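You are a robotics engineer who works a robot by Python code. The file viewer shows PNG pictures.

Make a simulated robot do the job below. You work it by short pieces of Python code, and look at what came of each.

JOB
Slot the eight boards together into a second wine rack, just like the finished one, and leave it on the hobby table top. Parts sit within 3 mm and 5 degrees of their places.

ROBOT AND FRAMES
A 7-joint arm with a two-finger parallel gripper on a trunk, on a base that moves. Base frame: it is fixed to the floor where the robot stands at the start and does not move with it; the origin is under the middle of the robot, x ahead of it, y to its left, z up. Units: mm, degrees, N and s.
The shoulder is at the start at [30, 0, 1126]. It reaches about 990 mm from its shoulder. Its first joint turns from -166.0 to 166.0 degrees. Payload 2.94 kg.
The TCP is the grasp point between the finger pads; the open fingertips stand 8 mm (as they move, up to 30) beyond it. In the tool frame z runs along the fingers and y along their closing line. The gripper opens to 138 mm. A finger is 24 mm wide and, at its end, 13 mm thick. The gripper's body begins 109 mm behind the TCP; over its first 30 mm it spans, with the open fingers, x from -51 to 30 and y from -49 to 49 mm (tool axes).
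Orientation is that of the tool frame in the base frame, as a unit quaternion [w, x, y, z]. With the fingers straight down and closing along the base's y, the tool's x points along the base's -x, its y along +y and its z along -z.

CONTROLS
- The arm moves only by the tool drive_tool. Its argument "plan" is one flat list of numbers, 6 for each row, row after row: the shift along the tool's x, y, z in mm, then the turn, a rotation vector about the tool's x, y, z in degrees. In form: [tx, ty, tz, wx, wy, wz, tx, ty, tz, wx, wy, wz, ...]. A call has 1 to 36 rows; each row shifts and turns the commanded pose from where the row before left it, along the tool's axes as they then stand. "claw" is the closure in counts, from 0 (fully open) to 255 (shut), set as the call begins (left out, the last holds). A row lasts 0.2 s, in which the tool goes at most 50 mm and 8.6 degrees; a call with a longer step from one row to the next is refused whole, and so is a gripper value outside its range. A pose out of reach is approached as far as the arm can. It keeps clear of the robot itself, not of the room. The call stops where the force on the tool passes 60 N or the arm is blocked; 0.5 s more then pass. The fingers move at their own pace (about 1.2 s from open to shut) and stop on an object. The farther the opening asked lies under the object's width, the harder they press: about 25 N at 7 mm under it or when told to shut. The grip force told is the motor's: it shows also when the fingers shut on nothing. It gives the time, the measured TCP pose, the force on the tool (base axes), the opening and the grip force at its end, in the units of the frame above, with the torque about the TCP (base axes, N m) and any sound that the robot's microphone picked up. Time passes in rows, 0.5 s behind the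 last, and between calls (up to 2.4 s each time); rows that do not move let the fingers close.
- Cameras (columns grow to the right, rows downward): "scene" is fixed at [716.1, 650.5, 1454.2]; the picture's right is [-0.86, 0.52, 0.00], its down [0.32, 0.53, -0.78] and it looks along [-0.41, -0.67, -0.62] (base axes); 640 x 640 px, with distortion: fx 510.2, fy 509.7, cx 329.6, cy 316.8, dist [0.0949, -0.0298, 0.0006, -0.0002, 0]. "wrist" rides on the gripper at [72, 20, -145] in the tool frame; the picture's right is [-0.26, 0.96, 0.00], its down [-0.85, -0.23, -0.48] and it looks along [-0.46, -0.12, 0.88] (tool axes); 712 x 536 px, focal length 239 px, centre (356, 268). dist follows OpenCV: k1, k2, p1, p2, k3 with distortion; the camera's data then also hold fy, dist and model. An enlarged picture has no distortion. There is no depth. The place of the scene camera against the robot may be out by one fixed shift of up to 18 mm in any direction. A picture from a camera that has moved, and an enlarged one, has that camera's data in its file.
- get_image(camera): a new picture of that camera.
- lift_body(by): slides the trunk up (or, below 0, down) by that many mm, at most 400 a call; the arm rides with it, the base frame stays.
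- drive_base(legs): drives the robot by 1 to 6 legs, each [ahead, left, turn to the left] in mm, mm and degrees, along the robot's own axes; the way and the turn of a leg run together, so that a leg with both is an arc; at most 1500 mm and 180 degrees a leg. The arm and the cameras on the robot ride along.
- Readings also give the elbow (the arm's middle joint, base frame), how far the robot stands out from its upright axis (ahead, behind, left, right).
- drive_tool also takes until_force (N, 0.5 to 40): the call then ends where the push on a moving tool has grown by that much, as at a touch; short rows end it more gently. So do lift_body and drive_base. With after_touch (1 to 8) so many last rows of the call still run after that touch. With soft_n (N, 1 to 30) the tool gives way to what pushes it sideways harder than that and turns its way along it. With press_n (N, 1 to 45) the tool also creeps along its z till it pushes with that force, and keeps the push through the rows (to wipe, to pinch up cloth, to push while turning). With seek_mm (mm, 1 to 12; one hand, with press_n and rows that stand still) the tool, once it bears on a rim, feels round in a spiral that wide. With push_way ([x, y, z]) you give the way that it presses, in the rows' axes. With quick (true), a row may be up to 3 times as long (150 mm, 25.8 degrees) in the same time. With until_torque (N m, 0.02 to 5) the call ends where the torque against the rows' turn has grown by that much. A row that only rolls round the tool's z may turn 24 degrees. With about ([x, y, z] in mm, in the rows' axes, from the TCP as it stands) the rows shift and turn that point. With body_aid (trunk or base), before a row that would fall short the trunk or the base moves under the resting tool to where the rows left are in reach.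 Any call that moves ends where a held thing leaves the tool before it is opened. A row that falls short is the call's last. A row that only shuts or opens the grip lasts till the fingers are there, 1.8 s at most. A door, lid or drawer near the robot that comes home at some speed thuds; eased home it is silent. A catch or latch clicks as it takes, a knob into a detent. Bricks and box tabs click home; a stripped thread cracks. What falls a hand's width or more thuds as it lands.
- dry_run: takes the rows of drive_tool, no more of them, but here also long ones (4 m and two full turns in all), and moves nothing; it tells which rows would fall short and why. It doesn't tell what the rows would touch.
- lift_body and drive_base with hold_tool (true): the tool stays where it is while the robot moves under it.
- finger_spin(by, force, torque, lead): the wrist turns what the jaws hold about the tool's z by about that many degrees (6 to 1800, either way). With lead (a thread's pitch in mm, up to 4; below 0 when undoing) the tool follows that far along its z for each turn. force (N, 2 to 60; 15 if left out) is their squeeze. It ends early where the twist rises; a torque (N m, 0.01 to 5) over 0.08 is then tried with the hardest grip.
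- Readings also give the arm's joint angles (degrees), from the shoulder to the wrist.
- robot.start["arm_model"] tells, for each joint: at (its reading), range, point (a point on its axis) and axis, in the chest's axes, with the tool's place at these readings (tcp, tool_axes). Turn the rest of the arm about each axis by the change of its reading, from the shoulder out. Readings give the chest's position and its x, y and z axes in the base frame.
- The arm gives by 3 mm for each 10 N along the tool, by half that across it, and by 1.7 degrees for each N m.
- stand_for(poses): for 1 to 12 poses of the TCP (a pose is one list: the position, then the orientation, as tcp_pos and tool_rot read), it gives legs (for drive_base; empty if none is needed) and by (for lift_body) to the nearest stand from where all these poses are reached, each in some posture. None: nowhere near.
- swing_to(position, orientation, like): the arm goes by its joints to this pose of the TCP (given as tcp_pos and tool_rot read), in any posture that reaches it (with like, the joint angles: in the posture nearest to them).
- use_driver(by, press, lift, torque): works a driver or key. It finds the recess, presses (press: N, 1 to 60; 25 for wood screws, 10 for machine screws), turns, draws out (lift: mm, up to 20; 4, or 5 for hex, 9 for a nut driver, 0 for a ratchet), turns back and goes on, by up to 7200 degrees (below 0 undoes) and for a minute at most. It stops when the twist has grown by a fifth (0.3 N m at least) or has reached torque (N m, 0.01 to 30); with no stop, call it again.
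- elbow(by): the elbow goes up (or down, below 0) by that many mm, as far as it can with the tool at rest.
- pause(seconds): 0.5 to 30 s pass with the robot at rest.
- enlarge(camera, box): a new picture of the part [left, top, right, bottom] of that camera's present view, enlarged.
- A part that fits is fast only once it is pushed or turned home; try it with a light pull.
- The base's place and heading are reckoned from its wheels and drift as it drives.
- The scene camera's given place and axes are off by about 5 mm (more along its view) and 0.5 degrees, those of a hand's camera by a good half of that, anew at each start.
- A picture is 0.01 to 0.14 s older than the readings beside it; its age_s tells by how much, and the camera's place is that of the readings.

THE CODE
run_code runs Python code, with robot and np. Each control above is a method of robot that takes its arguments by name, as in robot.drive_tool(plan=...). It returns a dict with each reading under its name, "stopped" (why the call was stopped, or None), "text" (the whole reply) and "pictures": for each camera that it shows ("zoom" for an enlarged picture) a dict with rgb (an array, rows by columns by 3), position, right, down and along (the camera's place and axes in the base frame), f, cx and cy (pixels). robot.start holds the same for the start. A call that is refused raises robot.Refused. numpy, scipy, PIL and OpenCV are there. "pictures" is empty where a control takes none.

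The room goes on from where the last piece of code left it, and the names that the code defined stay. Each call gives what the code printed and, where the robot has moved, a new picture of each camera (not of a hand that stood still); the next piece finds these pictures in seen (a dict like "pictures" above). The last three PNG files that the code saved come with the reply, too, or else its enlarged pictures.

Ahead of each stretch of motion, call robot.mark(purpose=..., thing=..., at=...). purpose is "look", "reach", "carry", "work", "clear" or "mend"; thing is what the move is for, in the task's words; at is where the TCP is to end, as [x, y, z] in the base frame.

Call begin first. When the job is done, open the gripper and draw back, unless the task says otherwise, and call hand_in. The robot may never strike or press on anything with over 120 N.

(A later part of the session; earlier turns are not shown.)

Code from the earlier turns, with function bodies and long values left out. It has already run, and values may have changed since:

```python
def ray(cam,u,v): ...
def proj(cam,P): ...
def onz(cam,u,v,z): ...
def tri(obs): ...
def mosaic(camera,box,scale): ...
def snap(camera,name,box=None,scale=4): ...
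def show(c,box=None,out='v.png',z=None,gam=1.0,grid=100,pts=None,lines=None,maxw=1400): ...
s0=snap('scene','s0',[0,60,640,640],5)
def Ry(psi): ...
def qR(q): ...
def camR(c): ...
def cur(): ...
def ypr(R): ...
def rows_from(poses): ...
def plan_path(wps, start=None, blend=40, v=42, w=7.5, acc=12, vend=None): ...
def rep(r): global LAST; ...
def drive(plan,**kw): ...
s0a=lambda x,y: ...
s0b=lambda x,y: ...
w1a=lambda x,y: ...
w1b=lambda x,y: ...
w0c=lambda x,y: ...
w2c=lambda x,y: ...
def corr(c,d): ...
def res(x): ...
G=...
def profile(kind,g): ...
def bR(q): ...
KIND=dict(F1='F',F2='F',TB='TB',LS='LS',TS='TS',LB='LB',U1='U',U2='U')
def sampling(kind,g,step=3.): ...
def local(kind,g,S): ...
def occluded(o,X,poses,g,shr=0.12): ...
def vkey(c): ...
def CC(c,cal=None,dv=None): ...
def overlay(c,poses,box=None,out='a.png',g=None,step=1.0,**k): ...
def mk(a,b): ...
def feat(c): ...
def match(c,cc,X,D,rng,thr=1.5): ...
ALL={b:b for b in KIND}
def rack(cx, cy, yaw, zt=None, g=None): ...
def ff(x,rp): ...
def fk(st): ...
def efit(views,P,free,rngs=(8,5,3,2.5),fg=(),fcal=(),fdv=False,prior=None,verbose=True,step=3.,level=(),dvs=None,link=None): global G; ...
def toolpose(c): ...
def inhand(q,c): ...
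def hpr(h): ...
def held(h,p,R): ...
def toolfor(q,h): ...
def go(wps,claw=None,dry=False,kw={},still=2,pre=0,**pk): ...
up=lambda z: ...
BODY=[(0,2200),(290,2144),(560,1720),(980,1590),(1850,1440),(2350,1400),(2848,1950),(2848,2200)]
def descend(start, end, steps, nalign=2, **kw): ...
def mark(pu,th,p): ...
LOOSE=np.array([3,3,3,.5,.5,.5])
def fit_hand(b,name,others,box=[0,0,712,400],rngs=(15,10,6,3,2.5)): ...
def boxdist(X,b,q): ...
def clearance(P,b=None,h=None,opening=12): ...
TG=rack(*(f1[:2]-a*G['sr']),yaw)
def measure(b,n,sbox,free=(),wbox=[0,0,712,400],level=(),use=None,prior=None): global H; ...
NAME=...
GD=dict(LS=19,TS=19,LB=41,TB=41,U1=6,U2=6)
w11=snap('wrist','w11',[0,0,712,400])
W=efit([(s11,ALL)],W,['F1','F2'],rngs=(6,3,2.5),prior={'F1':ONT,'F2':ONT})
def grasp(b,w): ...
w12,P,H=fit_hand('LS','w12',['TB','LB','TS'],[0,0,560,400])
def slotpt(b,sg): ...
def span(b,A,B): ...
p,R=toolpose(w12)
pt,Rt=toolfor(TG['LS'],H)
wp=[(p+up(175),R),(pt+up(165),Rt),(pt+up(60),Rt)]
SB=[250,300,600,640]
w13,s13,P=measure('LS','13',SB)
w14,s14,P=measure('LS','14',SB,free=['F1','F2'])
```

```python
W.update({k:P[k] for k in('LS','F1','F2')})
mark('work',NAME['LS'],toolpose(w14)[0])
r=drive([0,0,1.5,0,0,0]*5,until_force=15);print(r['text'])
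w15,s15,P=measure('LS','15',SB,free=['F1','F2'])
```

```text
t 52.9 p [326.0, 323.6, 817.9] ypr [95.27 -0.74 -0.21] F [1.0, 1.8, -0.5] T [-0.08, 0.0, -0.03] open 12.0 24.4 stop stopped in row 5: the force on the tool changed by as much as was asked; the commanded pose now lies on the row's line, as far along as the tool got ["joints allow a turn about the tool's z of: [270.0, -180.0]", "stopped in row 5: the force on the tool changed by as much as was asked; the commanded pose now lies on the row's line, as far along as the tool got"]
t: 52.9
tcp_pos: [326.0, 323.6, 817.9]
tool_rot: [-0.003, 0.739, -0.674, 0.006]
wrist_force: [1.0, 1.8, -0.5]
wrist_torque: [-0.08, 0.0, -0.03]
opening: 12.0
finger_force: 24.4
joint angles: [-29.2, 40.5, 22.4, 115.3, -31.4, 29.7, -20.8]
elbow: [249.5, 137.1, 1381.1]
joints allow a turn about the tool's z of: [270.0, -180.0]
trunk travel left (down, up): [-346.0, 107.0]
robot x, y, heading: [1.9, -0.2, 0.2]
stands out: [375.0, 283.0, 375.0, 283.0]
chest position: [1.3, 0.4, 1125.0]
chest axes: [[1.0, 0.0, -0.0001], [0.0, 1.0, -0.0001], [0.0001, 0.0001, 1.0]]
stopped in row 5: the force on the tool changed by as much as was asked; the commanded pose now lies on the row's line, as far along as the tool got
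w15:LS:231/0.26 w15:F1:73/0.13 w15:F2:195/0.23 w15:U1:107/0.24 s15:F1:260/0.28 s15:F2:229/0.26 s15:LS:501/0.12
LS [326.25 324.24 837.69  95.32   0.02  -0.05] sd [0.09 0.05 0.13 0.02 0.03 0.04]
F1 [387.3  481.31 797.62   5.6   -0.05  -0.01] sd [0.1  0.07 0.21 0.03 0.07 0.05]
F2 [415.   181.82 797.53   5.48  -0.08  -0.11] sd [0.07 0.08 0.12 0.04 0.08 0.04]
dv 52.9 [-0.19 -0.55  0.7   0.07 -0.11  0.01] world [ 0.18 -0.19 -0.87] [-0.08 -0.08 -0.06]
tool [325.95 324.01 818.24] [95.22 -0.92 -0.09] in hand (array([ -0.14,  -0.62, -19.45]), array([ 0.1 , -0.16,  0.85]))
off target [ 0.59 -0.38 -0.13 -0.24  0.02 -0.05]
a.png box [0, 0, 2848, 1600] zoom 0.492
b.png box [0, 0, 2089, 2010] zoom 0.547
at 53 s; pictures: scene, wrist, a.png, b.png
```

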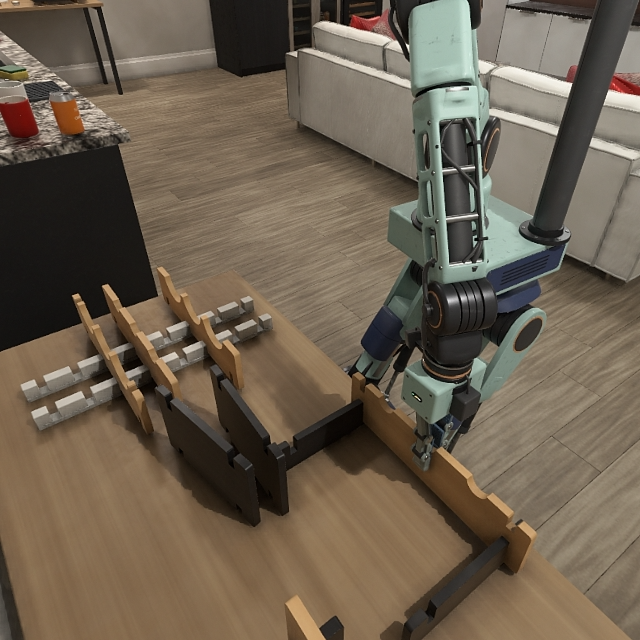

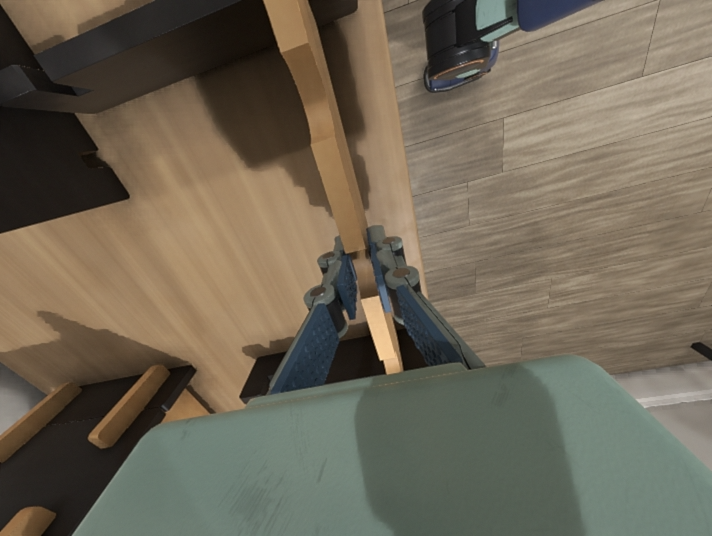

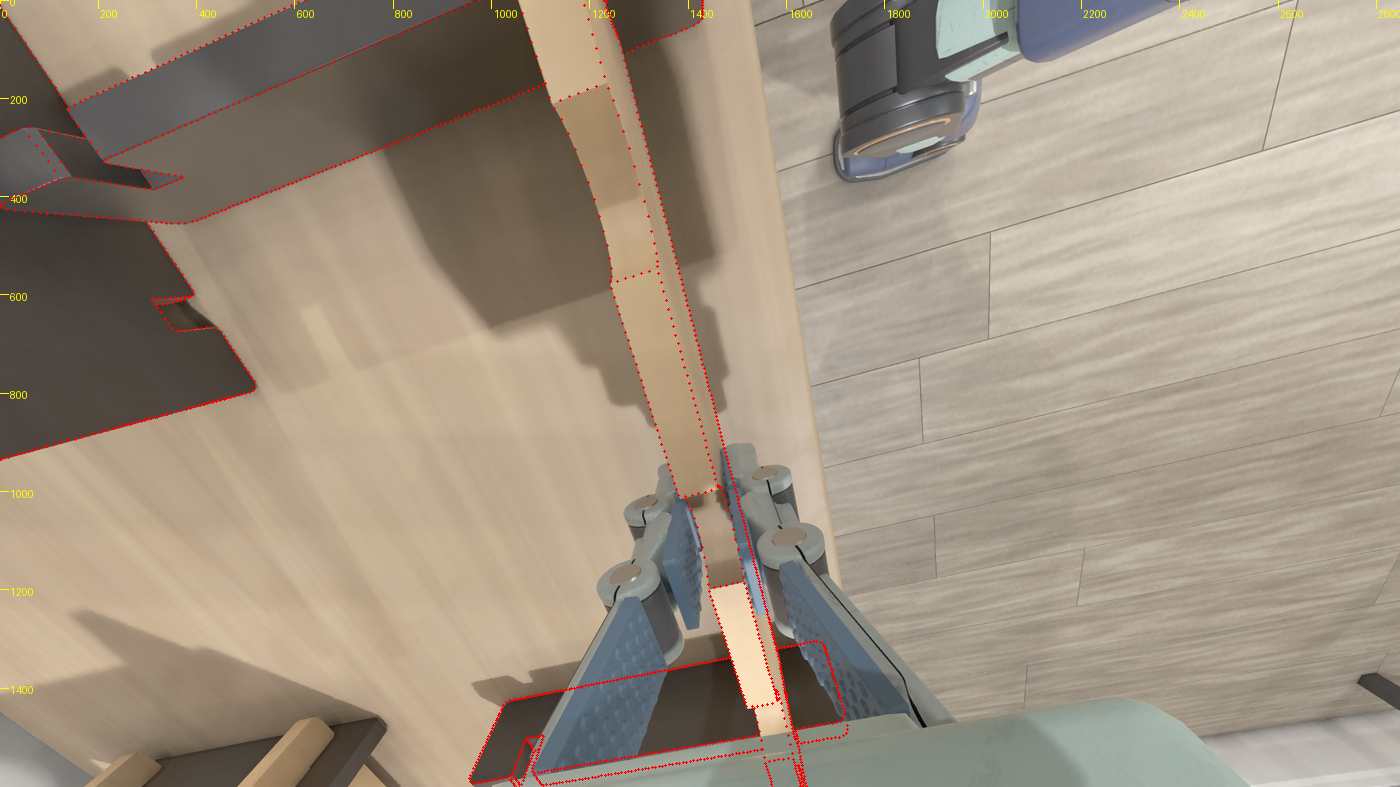

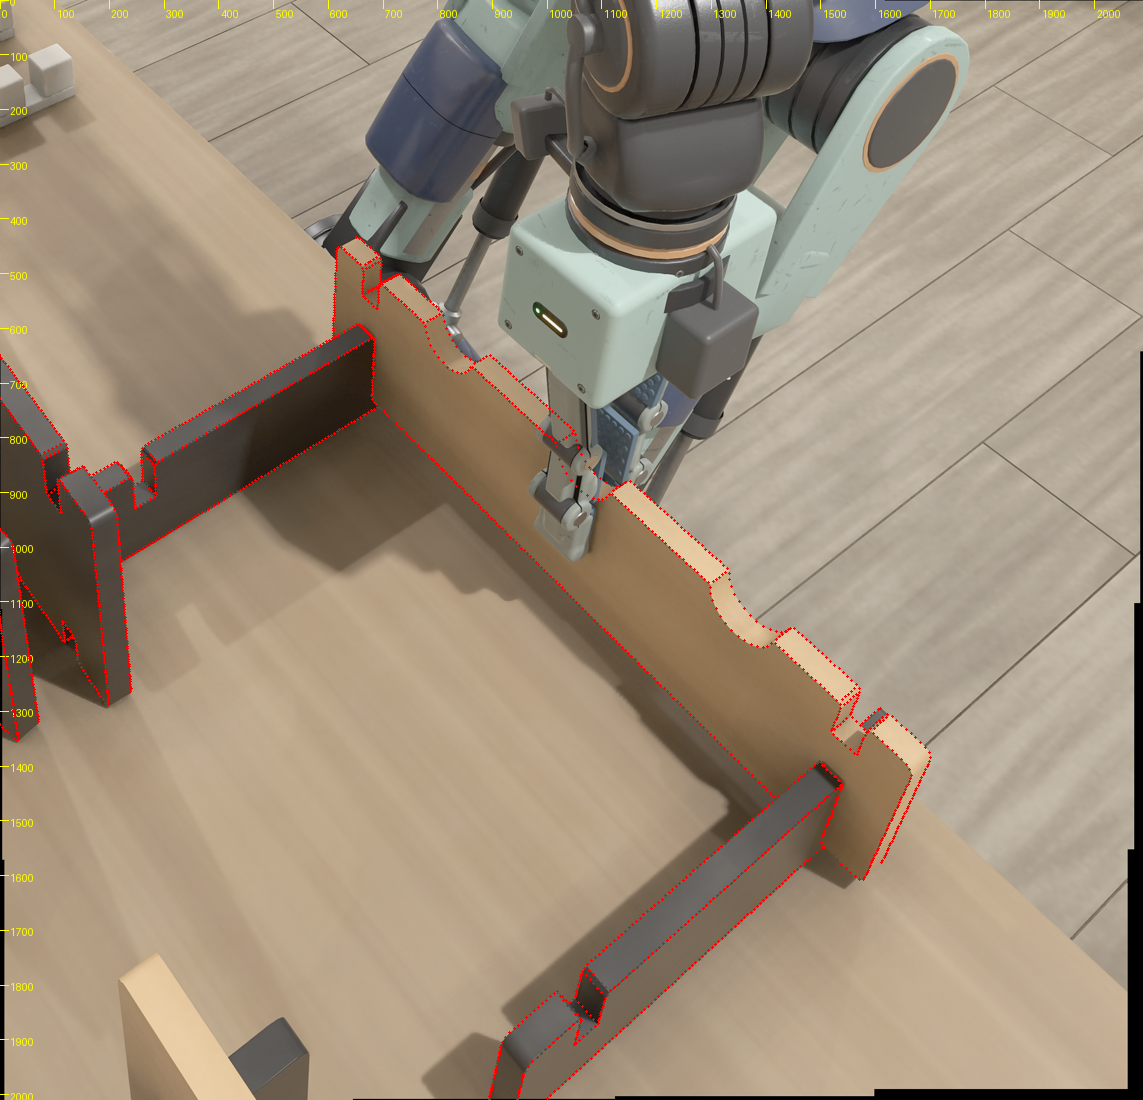

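```python
W.update({k:P[k] for k in('LS','F1','F2')})
p,R=toolpose(w15);q=W['LB']
wp=[(p+up(135),R),(q[:3]+up(115),Ry(q[3])),(q[:3]+up(42),Ry(q[3]))]
d=clearance(go(wp,start=(p,R),blend=[65,50],dry=True),opening=36);assert min(d.values())>10
mark('clear',NAME['LS'],p)
drive([0.]*6,claw=190)
mark('reach',NAME['LB'],q[:3]-up(GD['LB']))
go(wp,start=(p,R),blend=[65,50])
def hoverfit(n,b,placed,sbox=SB):
    global W
    w=snap('wrist','w'+n,[0,0,712,400]);w['masks']=[BODY];s=snap('scene','s'+n,sbox,6)
    pr={k:np.array([30,30,.1,30,.1,.3]) for k in placed}
    W=efit([(s,ALL)],W,placed,rngs=(6,3,2.5),prior=pr)
    efit([(w,ALL)],W,[],rngs=(20,12,6,3,2.5),fdv=True,dvs=LOOSE)
    p,R=toolpose(w);print('tool',p,ypr(R),'board',W[b])
    overlay(w,W,None,'a.png',gam=.6,step=2,grid=200);overlay(s,W,None,'b.png',gam=.6,step=3,grid=200);return w,s
w16,s16=hoverfit('16','LB',['F1','F2','LS'])
```

```text
24 every row is in reach
22 rows; clearance {'TB': 87.6, 'LS': 11.8, 'TS': 24.2, 'LB': 17.0, 'F1': 130.4, 'F2': 124.5, 'U1': 44.4, 'U2': 66.5, 'ref': 241.2}
t 53.5 p [326.7, 321.9, 817.4] ypr [95.27 -0.74 -0.21] F [-0.2, -0.1, 0.0] T [-0.02, 0.0, -0.03] open 35.8 0.0 stop None ['mean force: [0.26, 0.19, -0.03]', "joints allow a turn about the tool's z of: [270.0, -180.0]"]
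t 58.4 p [686.4, -165.4, 875.5] ypr [95.27 -0.01 -0.16] F [0.4, -1.0, -0.4] T [-0.04, 0.03, 0.0] open 35.8 0.0 stop None ['mean force: [-0.02, -0.43, -0.21]', "joints allow a turn about the tool's z of: [290.0, -80.0]"]
s16:F1:261/0.4 s16:F2:229/0.23 s16:LS:522/0.1
F1 [387.26 481.27 797.61   5.6   -0.07   0.01] sd [0.08 0.05 0.1  0.03 0.08 0.06]
F2 [415.02 181.78 797.52   5.57  -0.13  -0.12] sd [0.08 0.09 0.1  0.07 0.08 0.09]
LS [326.32 324.22 837.69  95.32   0.01   0.06] sd [0.07 0.05 0.09 0.02 0.03 0.04]
w16:F2:30/0.68 w16:TB:351/0.42 w16:LS:22/0.12 w16:TS:234/0.27 w16:LB:440/0.36 w16:U1:24/1.02 w16:U2:75/0.34
dv 58.4 [ 0.04 -1.38 -0.37  0.   -0.03  0.03] world [-0.28 -1.36 -0.33] [-0.01 -0.01 -0.04]
tool [ 688.09 -165.14  874.97] [95.31 -0.05 -0.09] board [ 686.94 -163.71  835.62   95.33    0.01   -0.05]
a.png box [0, 0, 2848, 1600] zoom 0.492
b.png box [0, 0, 2089, 2010] zoom 0.547
at 58 s; pictures: scene, wrist, a.png, b.png
```

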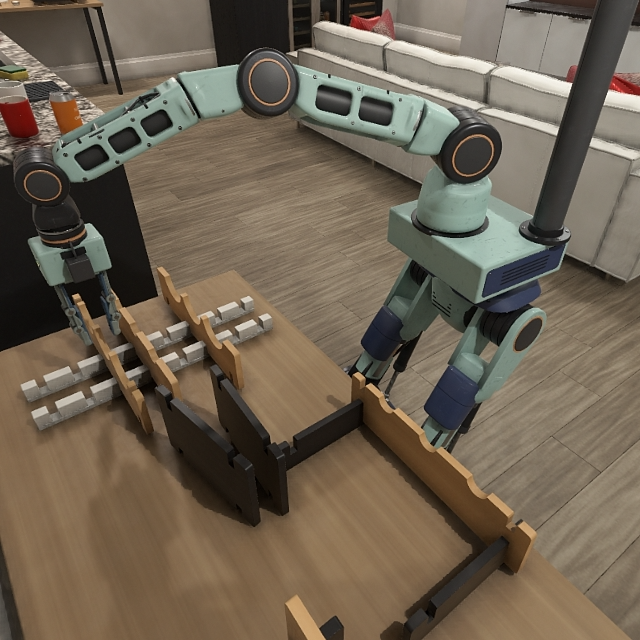

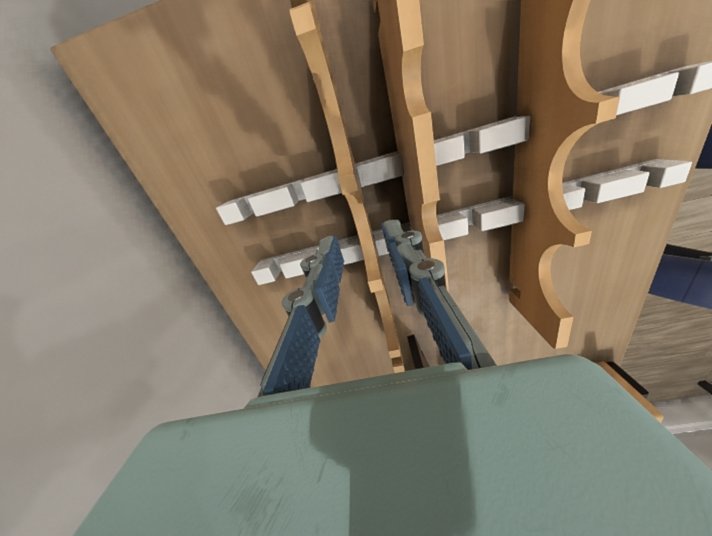

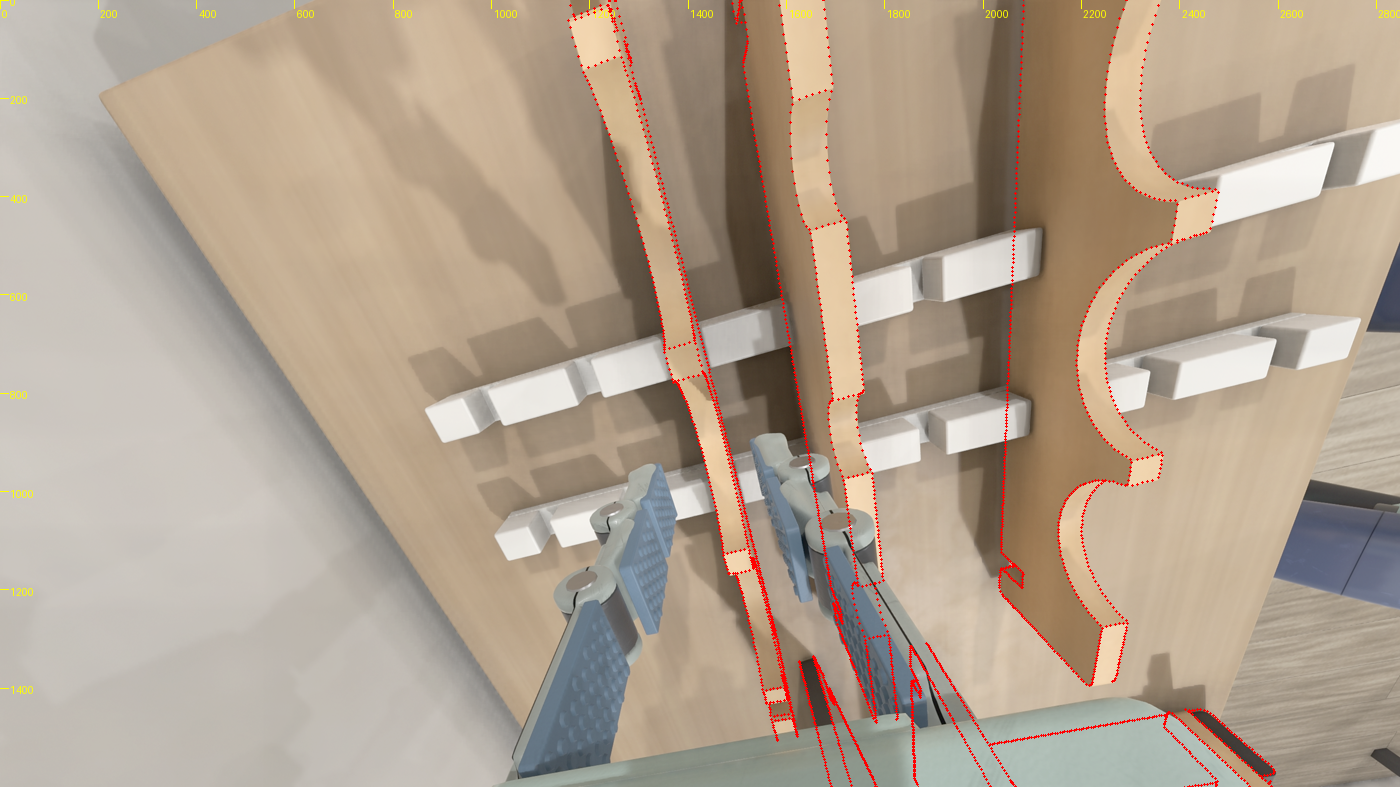

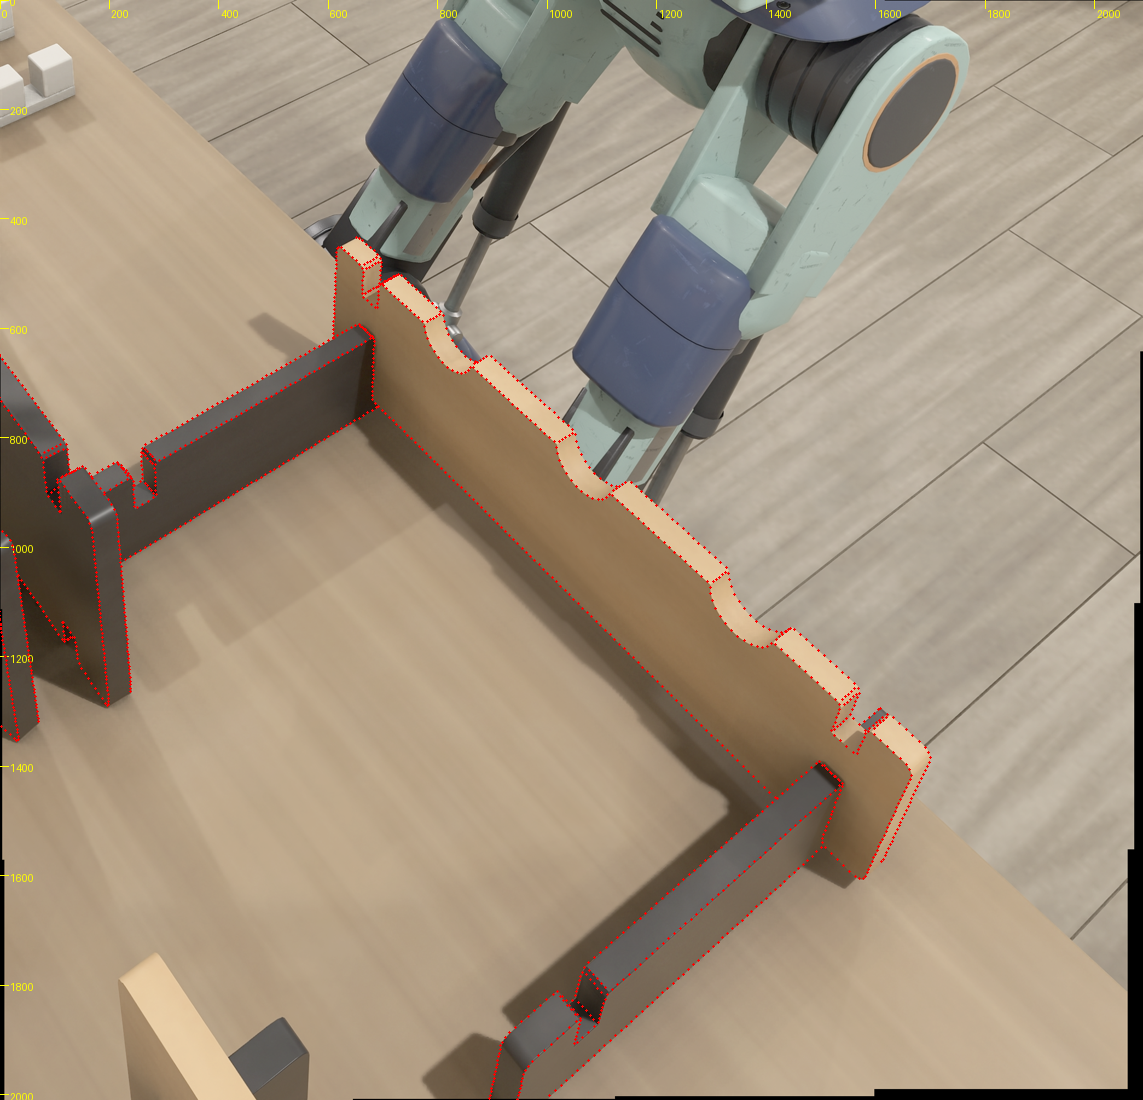

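```python
cc=CC(w16);us=[float(((onz(cc,u/.4916,v/.4916,768)-W['LB'][:3])@bR(W['LB']))[0]) for u,v in((640,383),(580,490))];print(us);assert min(np.abs(us))>20
grasp('LB',w16)
w17,P,H=fit_hand('LB','w17',['TB','TS'],[200,0,712,400])
overlay(w17,P,None,'a.png',gam=.8,step=2,grid=200)
TG['LB']=span('LB',slotpt('F2',1),slotpt('F1',1))
p,R=toolpose(w17);pt,Rt=toolfor(TG['LB'],H)
wp=[(p+up(175),R),(pt+up(170),Rt),(pt+up(60),Rt)]
d=clearance(go(wp,start=(p,R),blend=[60,60],dry=True),'LB',H)
```

```text
[-32.25728270667026, 16.555664189301023]
Traceback (most recent call last):
  File "code36", line 2, in <module>
    cc=CC(w16);us=[float(((onz(cc,u/.4916,v/.4916,768)-W['LB'][:3])@bR(W['LB']))[0]) for u,v in((640,383),(580,490))];print(us);assert min(np.abs(us))>20
                                                                                                                                       ^^^^^^^^^^^^^^^^^^
AssertionError
at 58 s; pictures: none, as the robot has not moved
```

```python
show(w16,[820,740,1400,1170],'a.png',z=2,gam=1.6)
show(s0,[80,1520,480,1870],'b.png',z=3,gam=1.3)
```

```text
a.png box [820, 740, 1400, 1170] zoom 2
b.png box [80, 1520, 480, 1870] zoom 3
at 58 s; pictures: a.png, b.png
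```

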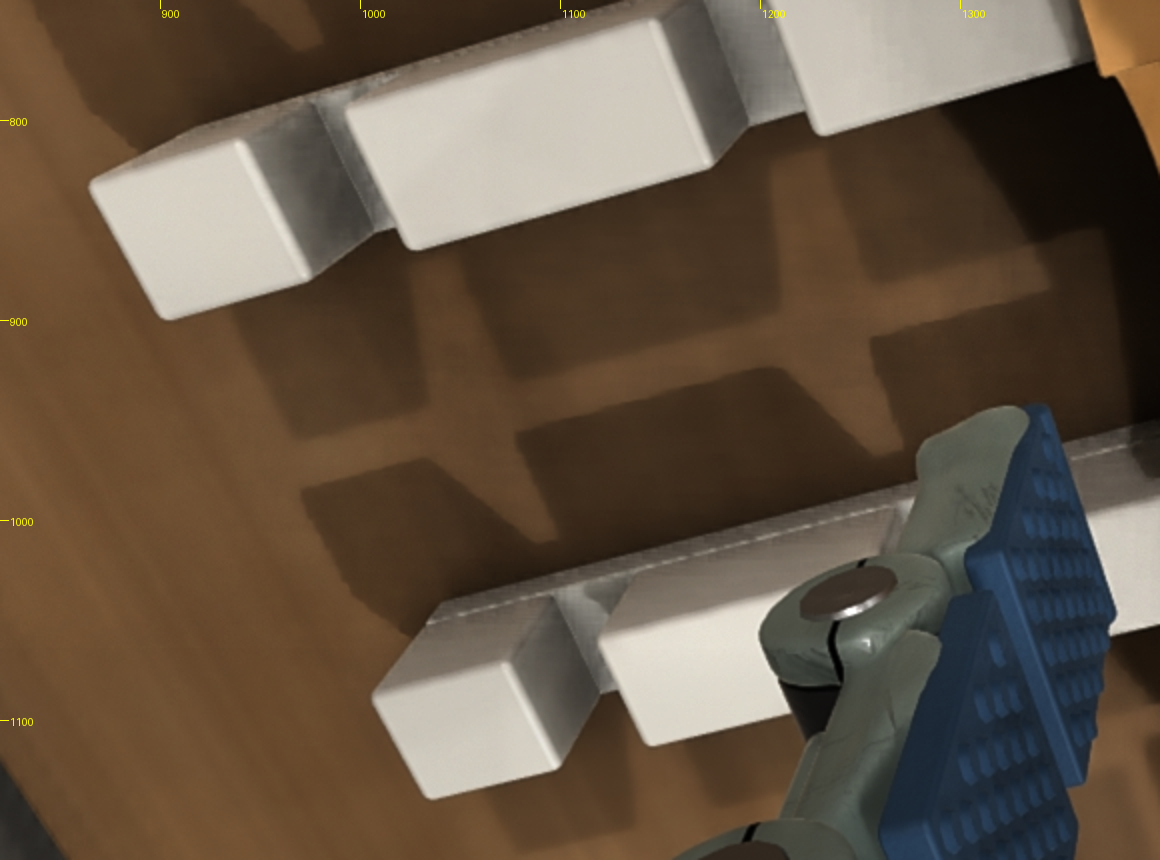

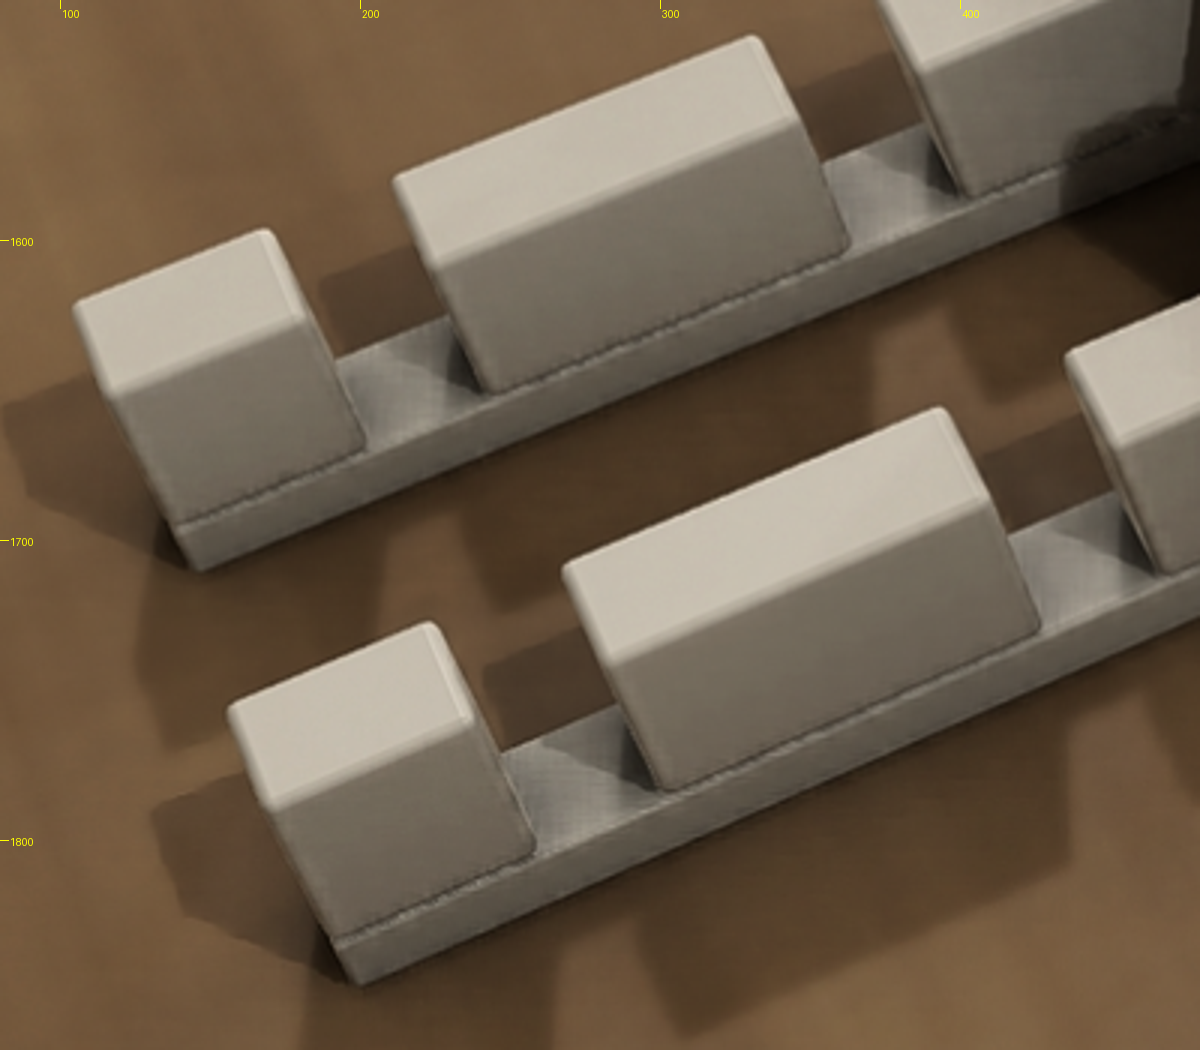

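```python
us=[]
for (a,b),(c,d) in(((163,322),(107,393)),((372,697),(227,708))):
    X,e=tri([(CC(w16),820+a/2,740+b/2),(CC(s0),80+c/3,1520+d/3)]);us.append(((X-W['LB'][:3])@bR(W['LB']))[0]);print(X,e,us[-1])
assert min(np.abs(us))>22
grasp('LB',w16)
w17,P,H=fit_hand('LB','w17',['TB','TS'],[200,0,712,400])
overlay(w17,P,None,'a.png',gam=.8,step=2,grid=200)
TG['LB']=span('LB',slotpt('F2',1),slotpt('F1',1))
p,R=toolpose(w17);pt,Rt=toolfor(TG['LB'],H)
wp=[(p+up(175),R),(pt+up(170),Rt),(pt+up(60),Rt)]
d=clearance(go(wp,start=(p,R),blend=[60,60],dry=True),'LB',H)
```

```text
[ 834.75 -180.42  769.51] [0.1, 0.1] -30.35775227756738
[ 829.29 -119.58  768.84] [0.1, 0.1] 30.731952713915437
t 59.9 p [684.4, -164.7, 794.9] ypr [95.27  0.08 -0.08] F [1.3, 0.4, -0.9] T [0.01, 0.01, -0.01] open 35.8 0.1 stop None ["joints allow a turn about the tool's z of: [300.0, -80.0]"]
t 60.7 p [684.4, -164.8, 795.3] ypr [95.27 -0.01 -0.16] F [0.6, -0.2, 0.7] T [0.01, -0.04, -0.01] open 12.0 24.6 stop None ['mean force: [0.14, 0.19, -0.21]', "joints allow a turn about the tool's z of: [300.0, -80.0]"]
w17:LB:223/0.28 w17:TB:219/0.78 w17:TS:197/0.23
LB [ 686.62 -163.93  835.71   95.31   -0.07    0.14] sd [0.06 0.12 0.25 0.02 0.19 0.05]
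dv 60.7 [-0.38 -0.79  0.12 -0.07 -0.04  0.08] world [ 0.27 -0.7  -0.48] [ 0.07 -0.01 -0.09]
tool [ 686.44 -163.49  795.47] [95.28 -0.11 -0.05] in hand (array([  0.49,  -0.21, -40.24]), array([ 0.04, -0.13,  0.25]))
a.png box [0, 0, 2048, 1600] zoom 0.684
slots apart 300.80998733920825 dz 0.027705615756985935 target [475.94 338.84 837.59  95.3    0.     0.  ]
24 every row is in reach
22 rows; clearance {'TB': 96.2, 'LS': 116.1, 'TS': 20.3, 'F1': 9.9, 'F2': 9.9, 'U1': 40.9, 'U2': 33.0, 'ref': 98.5}
at 61 s; pictures: scene, wrist, a.png
```

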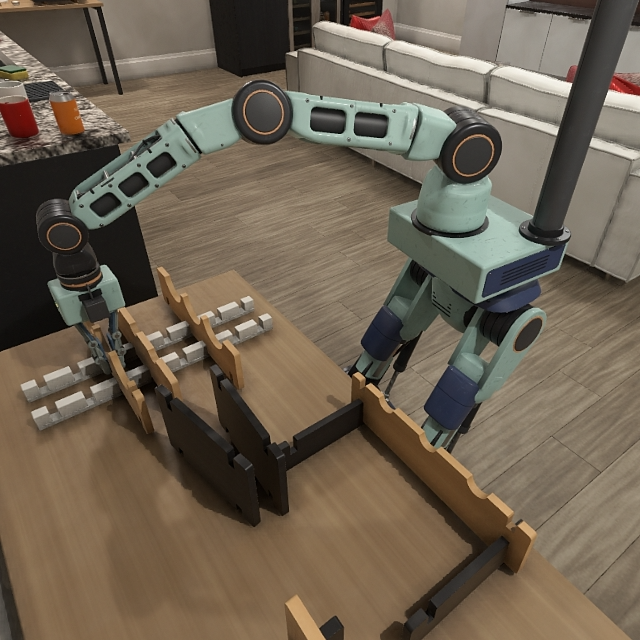

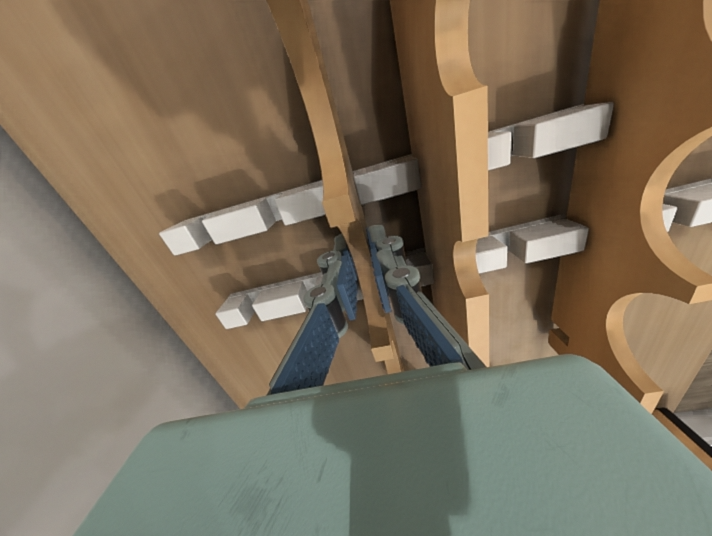

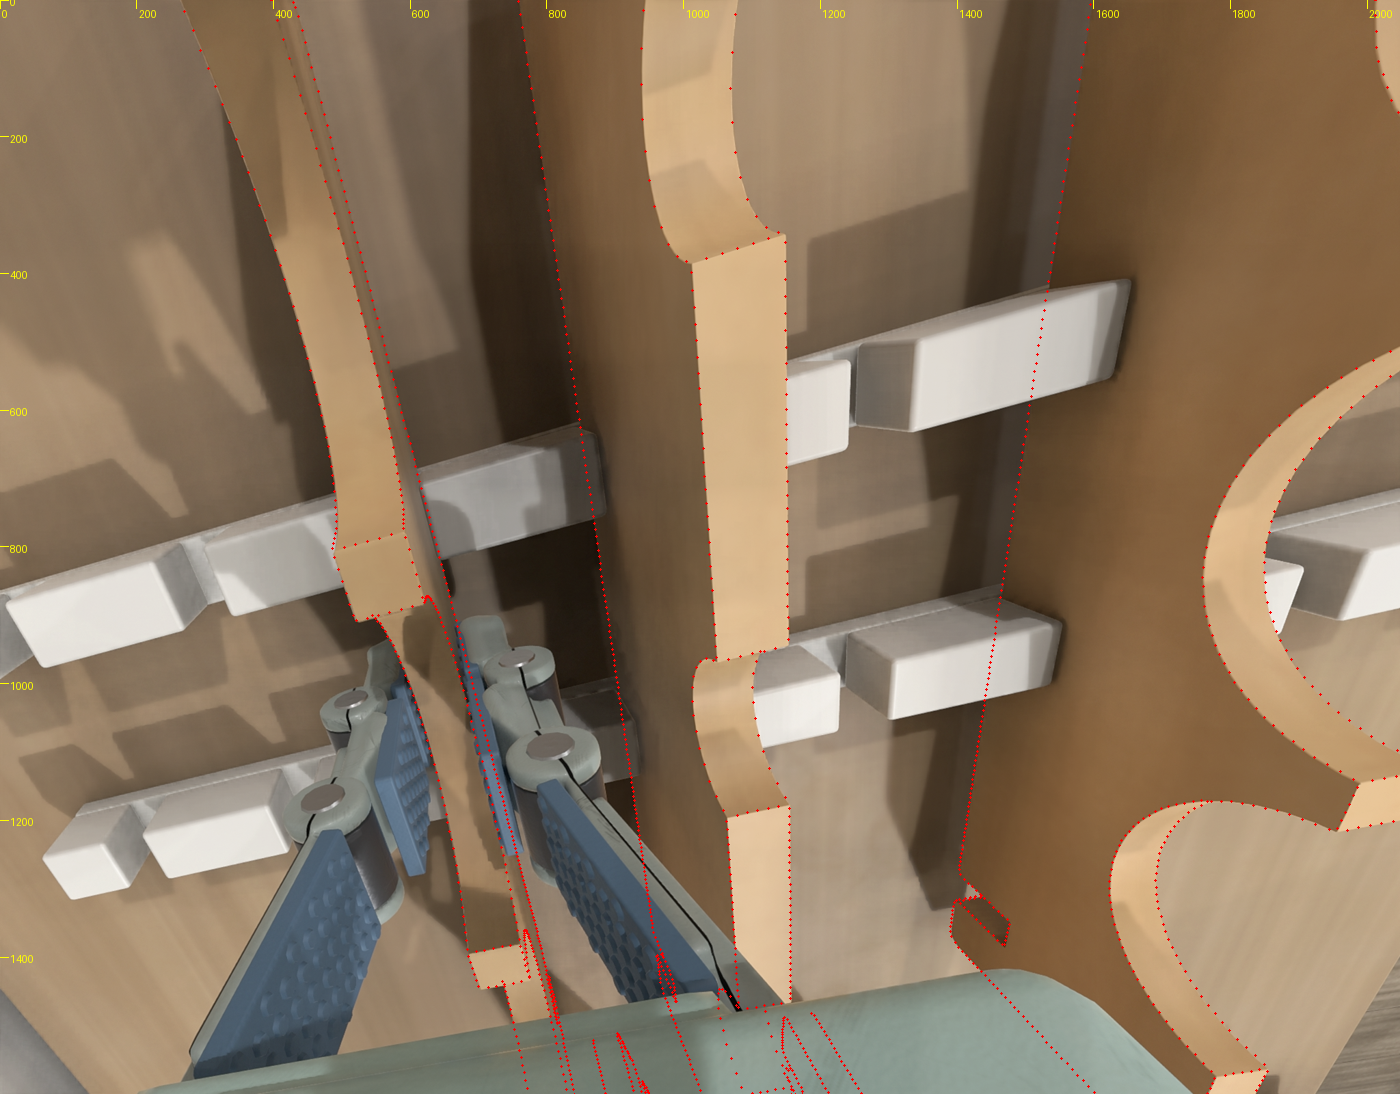

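```python
mark('carry',NAME['LB'],pt)
go(wp,start=(p,R),blend=[60,60])
SB=[230,300,600,640]
w18,s18,P=measure('LB','18',SB)
```

```text
t 65.6 p [475.4, 336.9, 859.8] ypr [95.68  0.09  0.24] F [-0.7, -0.2, -2.2] T [0.02, 0.01, 0.02] open 12.0 25.0 stop None ['mean force: [-0.12, 0.53, -2.11]', "joints allow a turn about the tool's z of: [270.0, -150.0]"]
w18:LS:336/0.17 w18:LB:218/0.4 w18:F1:134/0.29 w18:F2:91/0.31 w18:U1:219/0.61 w18:U2:114/1.04 s18:LB:504/0.26
LB [474.74 337.41 900.05  95.73  -0.37   0.13] sd [0.04 0.03 0.06 0.01 0.03 0.03]
dv 65.6 [0.67 0.07 0.7  0.   0.05 0.05] world [-0.6   0.51 -0.58] [ 0.01  0.06 -0.02]
tool [474.58 337.92 859.88] [95.71 -0.02  0.27] in hand (array([  0.34,  -0.14, -40.18]), array([ 0.02, -0.1 ,  0.17]))
off target [-1.2  -1.43 62.46  0.44 -0.37  0.13]
a.png box [0, 0, 2848, 1600] zoom 0.492
b.png box [0, 0, 2208, 2009] zoom 0.548
at 66 s; pictures: scene, wrist, a.png, b.png
```

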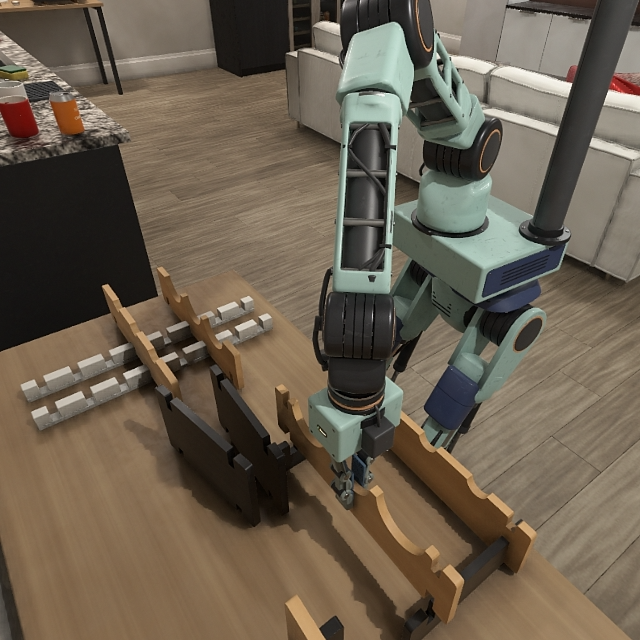

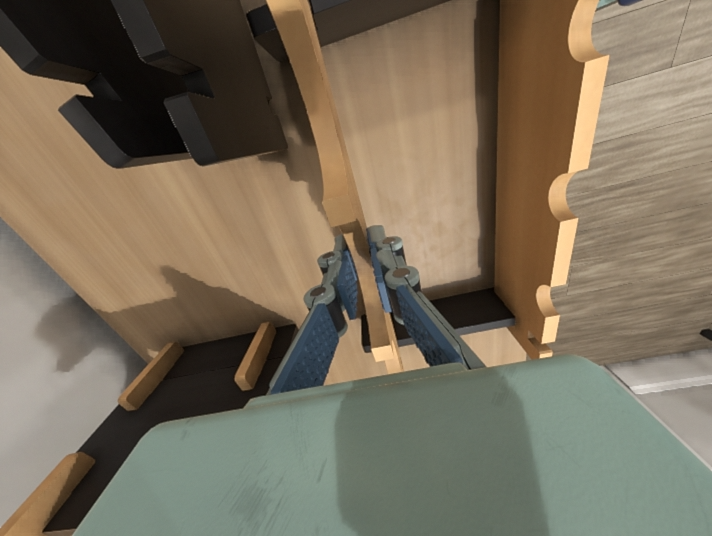

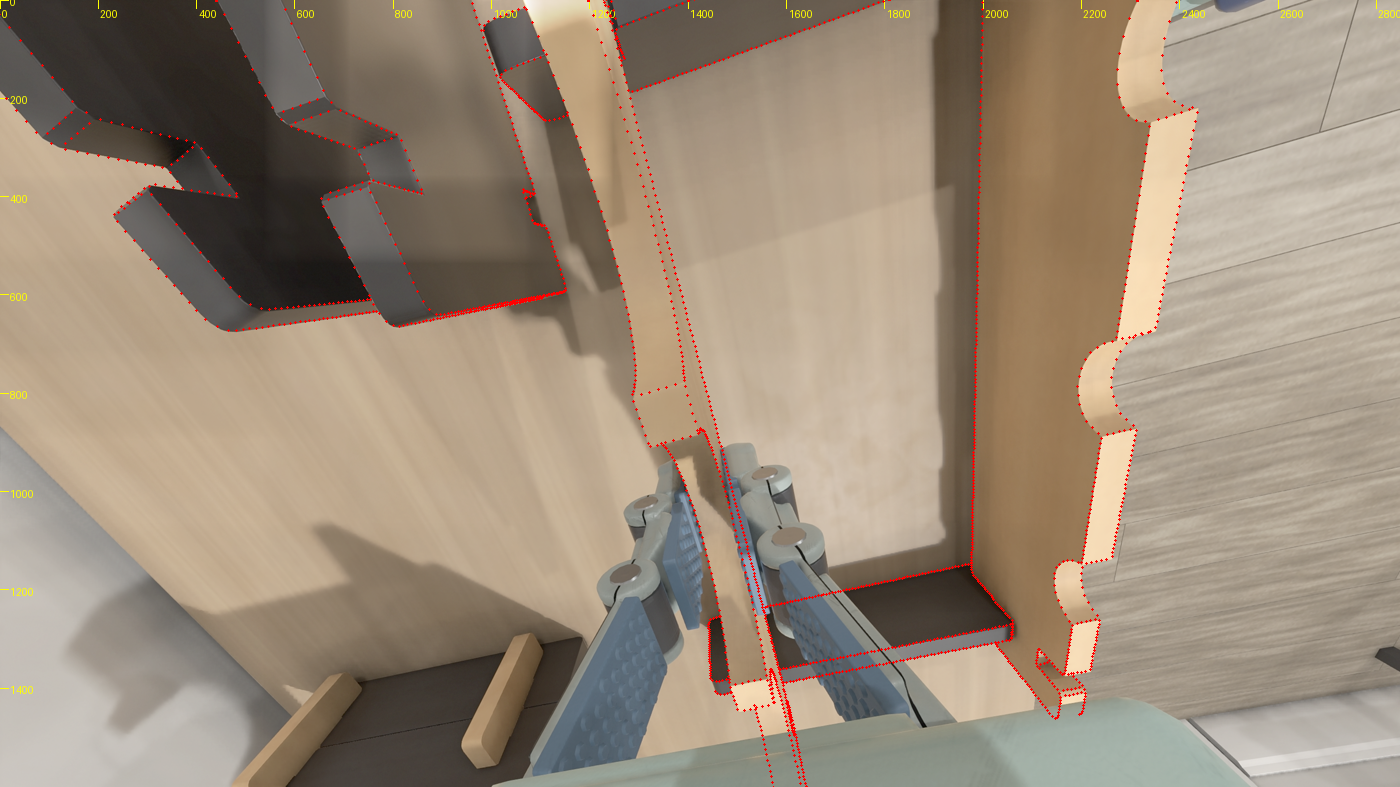

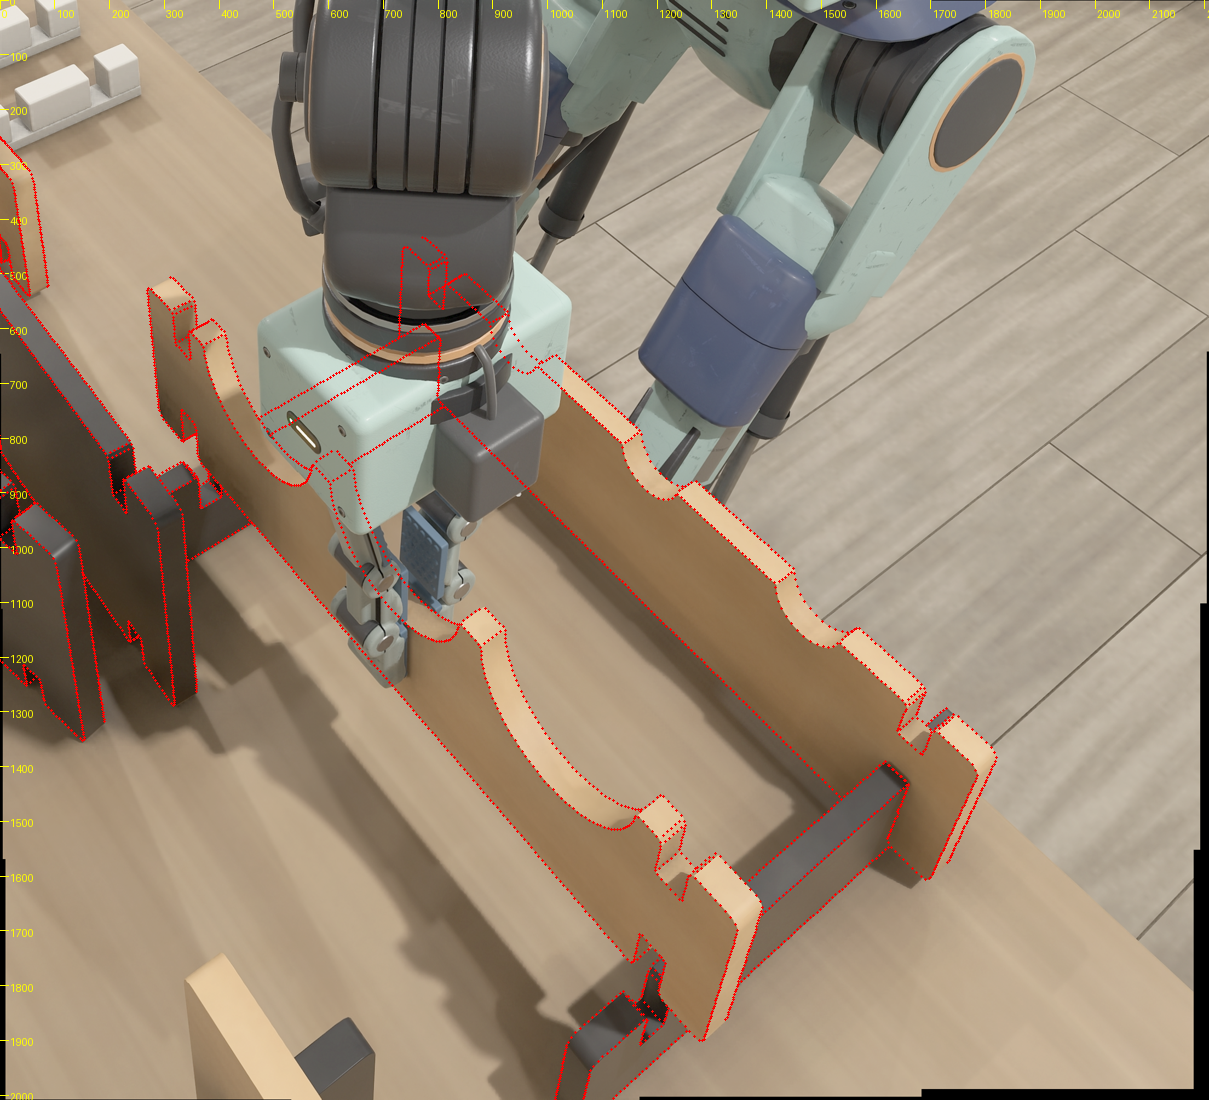

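```python
def insert(b,w,lag,depth,force=10):
    gap=W[b][2]-TG[b][2]-depth
    steps=[gap/4]*4+[3]+[(depth-8)/11]*11+[2.5,2,1.5]+[1.3]*5
    return descend(toolpose(w),toolfor(TG[b]+lag,H),steps,until_force=force)
W['LB']=P['LB']
r=insert('LB',w18,np.array([-.1,.4,0,.2,0,0]),50)
w19,s19,P=measure('LB','19',SB,free=['F1','F2','LS'])
```

```text
t 70.9 p [475.6, 339.3, 796.5] ypr [95.27  0.08  0.08] F [-0.5, -0.4, 0.6] T [0.26, 0.02, 0.04] open 12.0 24.7 stop stopped in row 24: the force on the tool changed by as much as was asked; the commanded pose now lies on the row's line, as far along as the tool got ["joints allow a turn about the tool's z of: [270.0, -150.0]", "stopped in row 24: the force on the tool changed by as much as was asked; the commanded pose now lies on the row's line, as far along as the tool got"]
w19:LS:208/0.11 w19:LB:202/0.27 w19:F1:51/0.12 w19:F2:23/0.06 w19:U1:153/0.29 w19:U2:8/0.79 s19:F1:199/0.38 s19:F2:72/0.29 s19:LS:397/0.13 s19:LB:426/0.23
LB [475.51 340.49 837.7   95.27  -0.02   0.07] sd [0.04 0.03 0.08 0.01 0.04 0.03]
F1 [387.27 482.28 797.82   5.99  -0.01  -0.05] sd [0.1  0.06 0.16 0.03 0.09 0.07]
F2 [414.91 182.61 796.66   5.98   0.03  -0.02] sd [0.11 0.3  0.41 0.15 0.18 0.13]
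LS [326.2  324.54 837.77  95.27  -0.01   0.03] sd [0.08 0.04 0.1  0.03 0.04 0.03]
dv 70.9 [ 0.18 -0.33  0.13 -0.14 -0.22  0.03] world [-0.22 -0.2  -0.27] [ 0.1  -0.2  -0.13]
tool [475.38 340.61 797.61] [95.19 -0.23  0.03] in hand (array([  0.12,  -0.29, -40.09]), array([ 0.08, -0.01,  0.31]))
off target [-0.42  1.65  0.11 -0.03 -0.02  0.07]
a.png box [0, 0, 2848, 1600] zoom 0.492
b.png box [0, 0, 2208, 2009] zoom 0.548
at 71 s; pictures: scene, wrist, a.png, b.png
```

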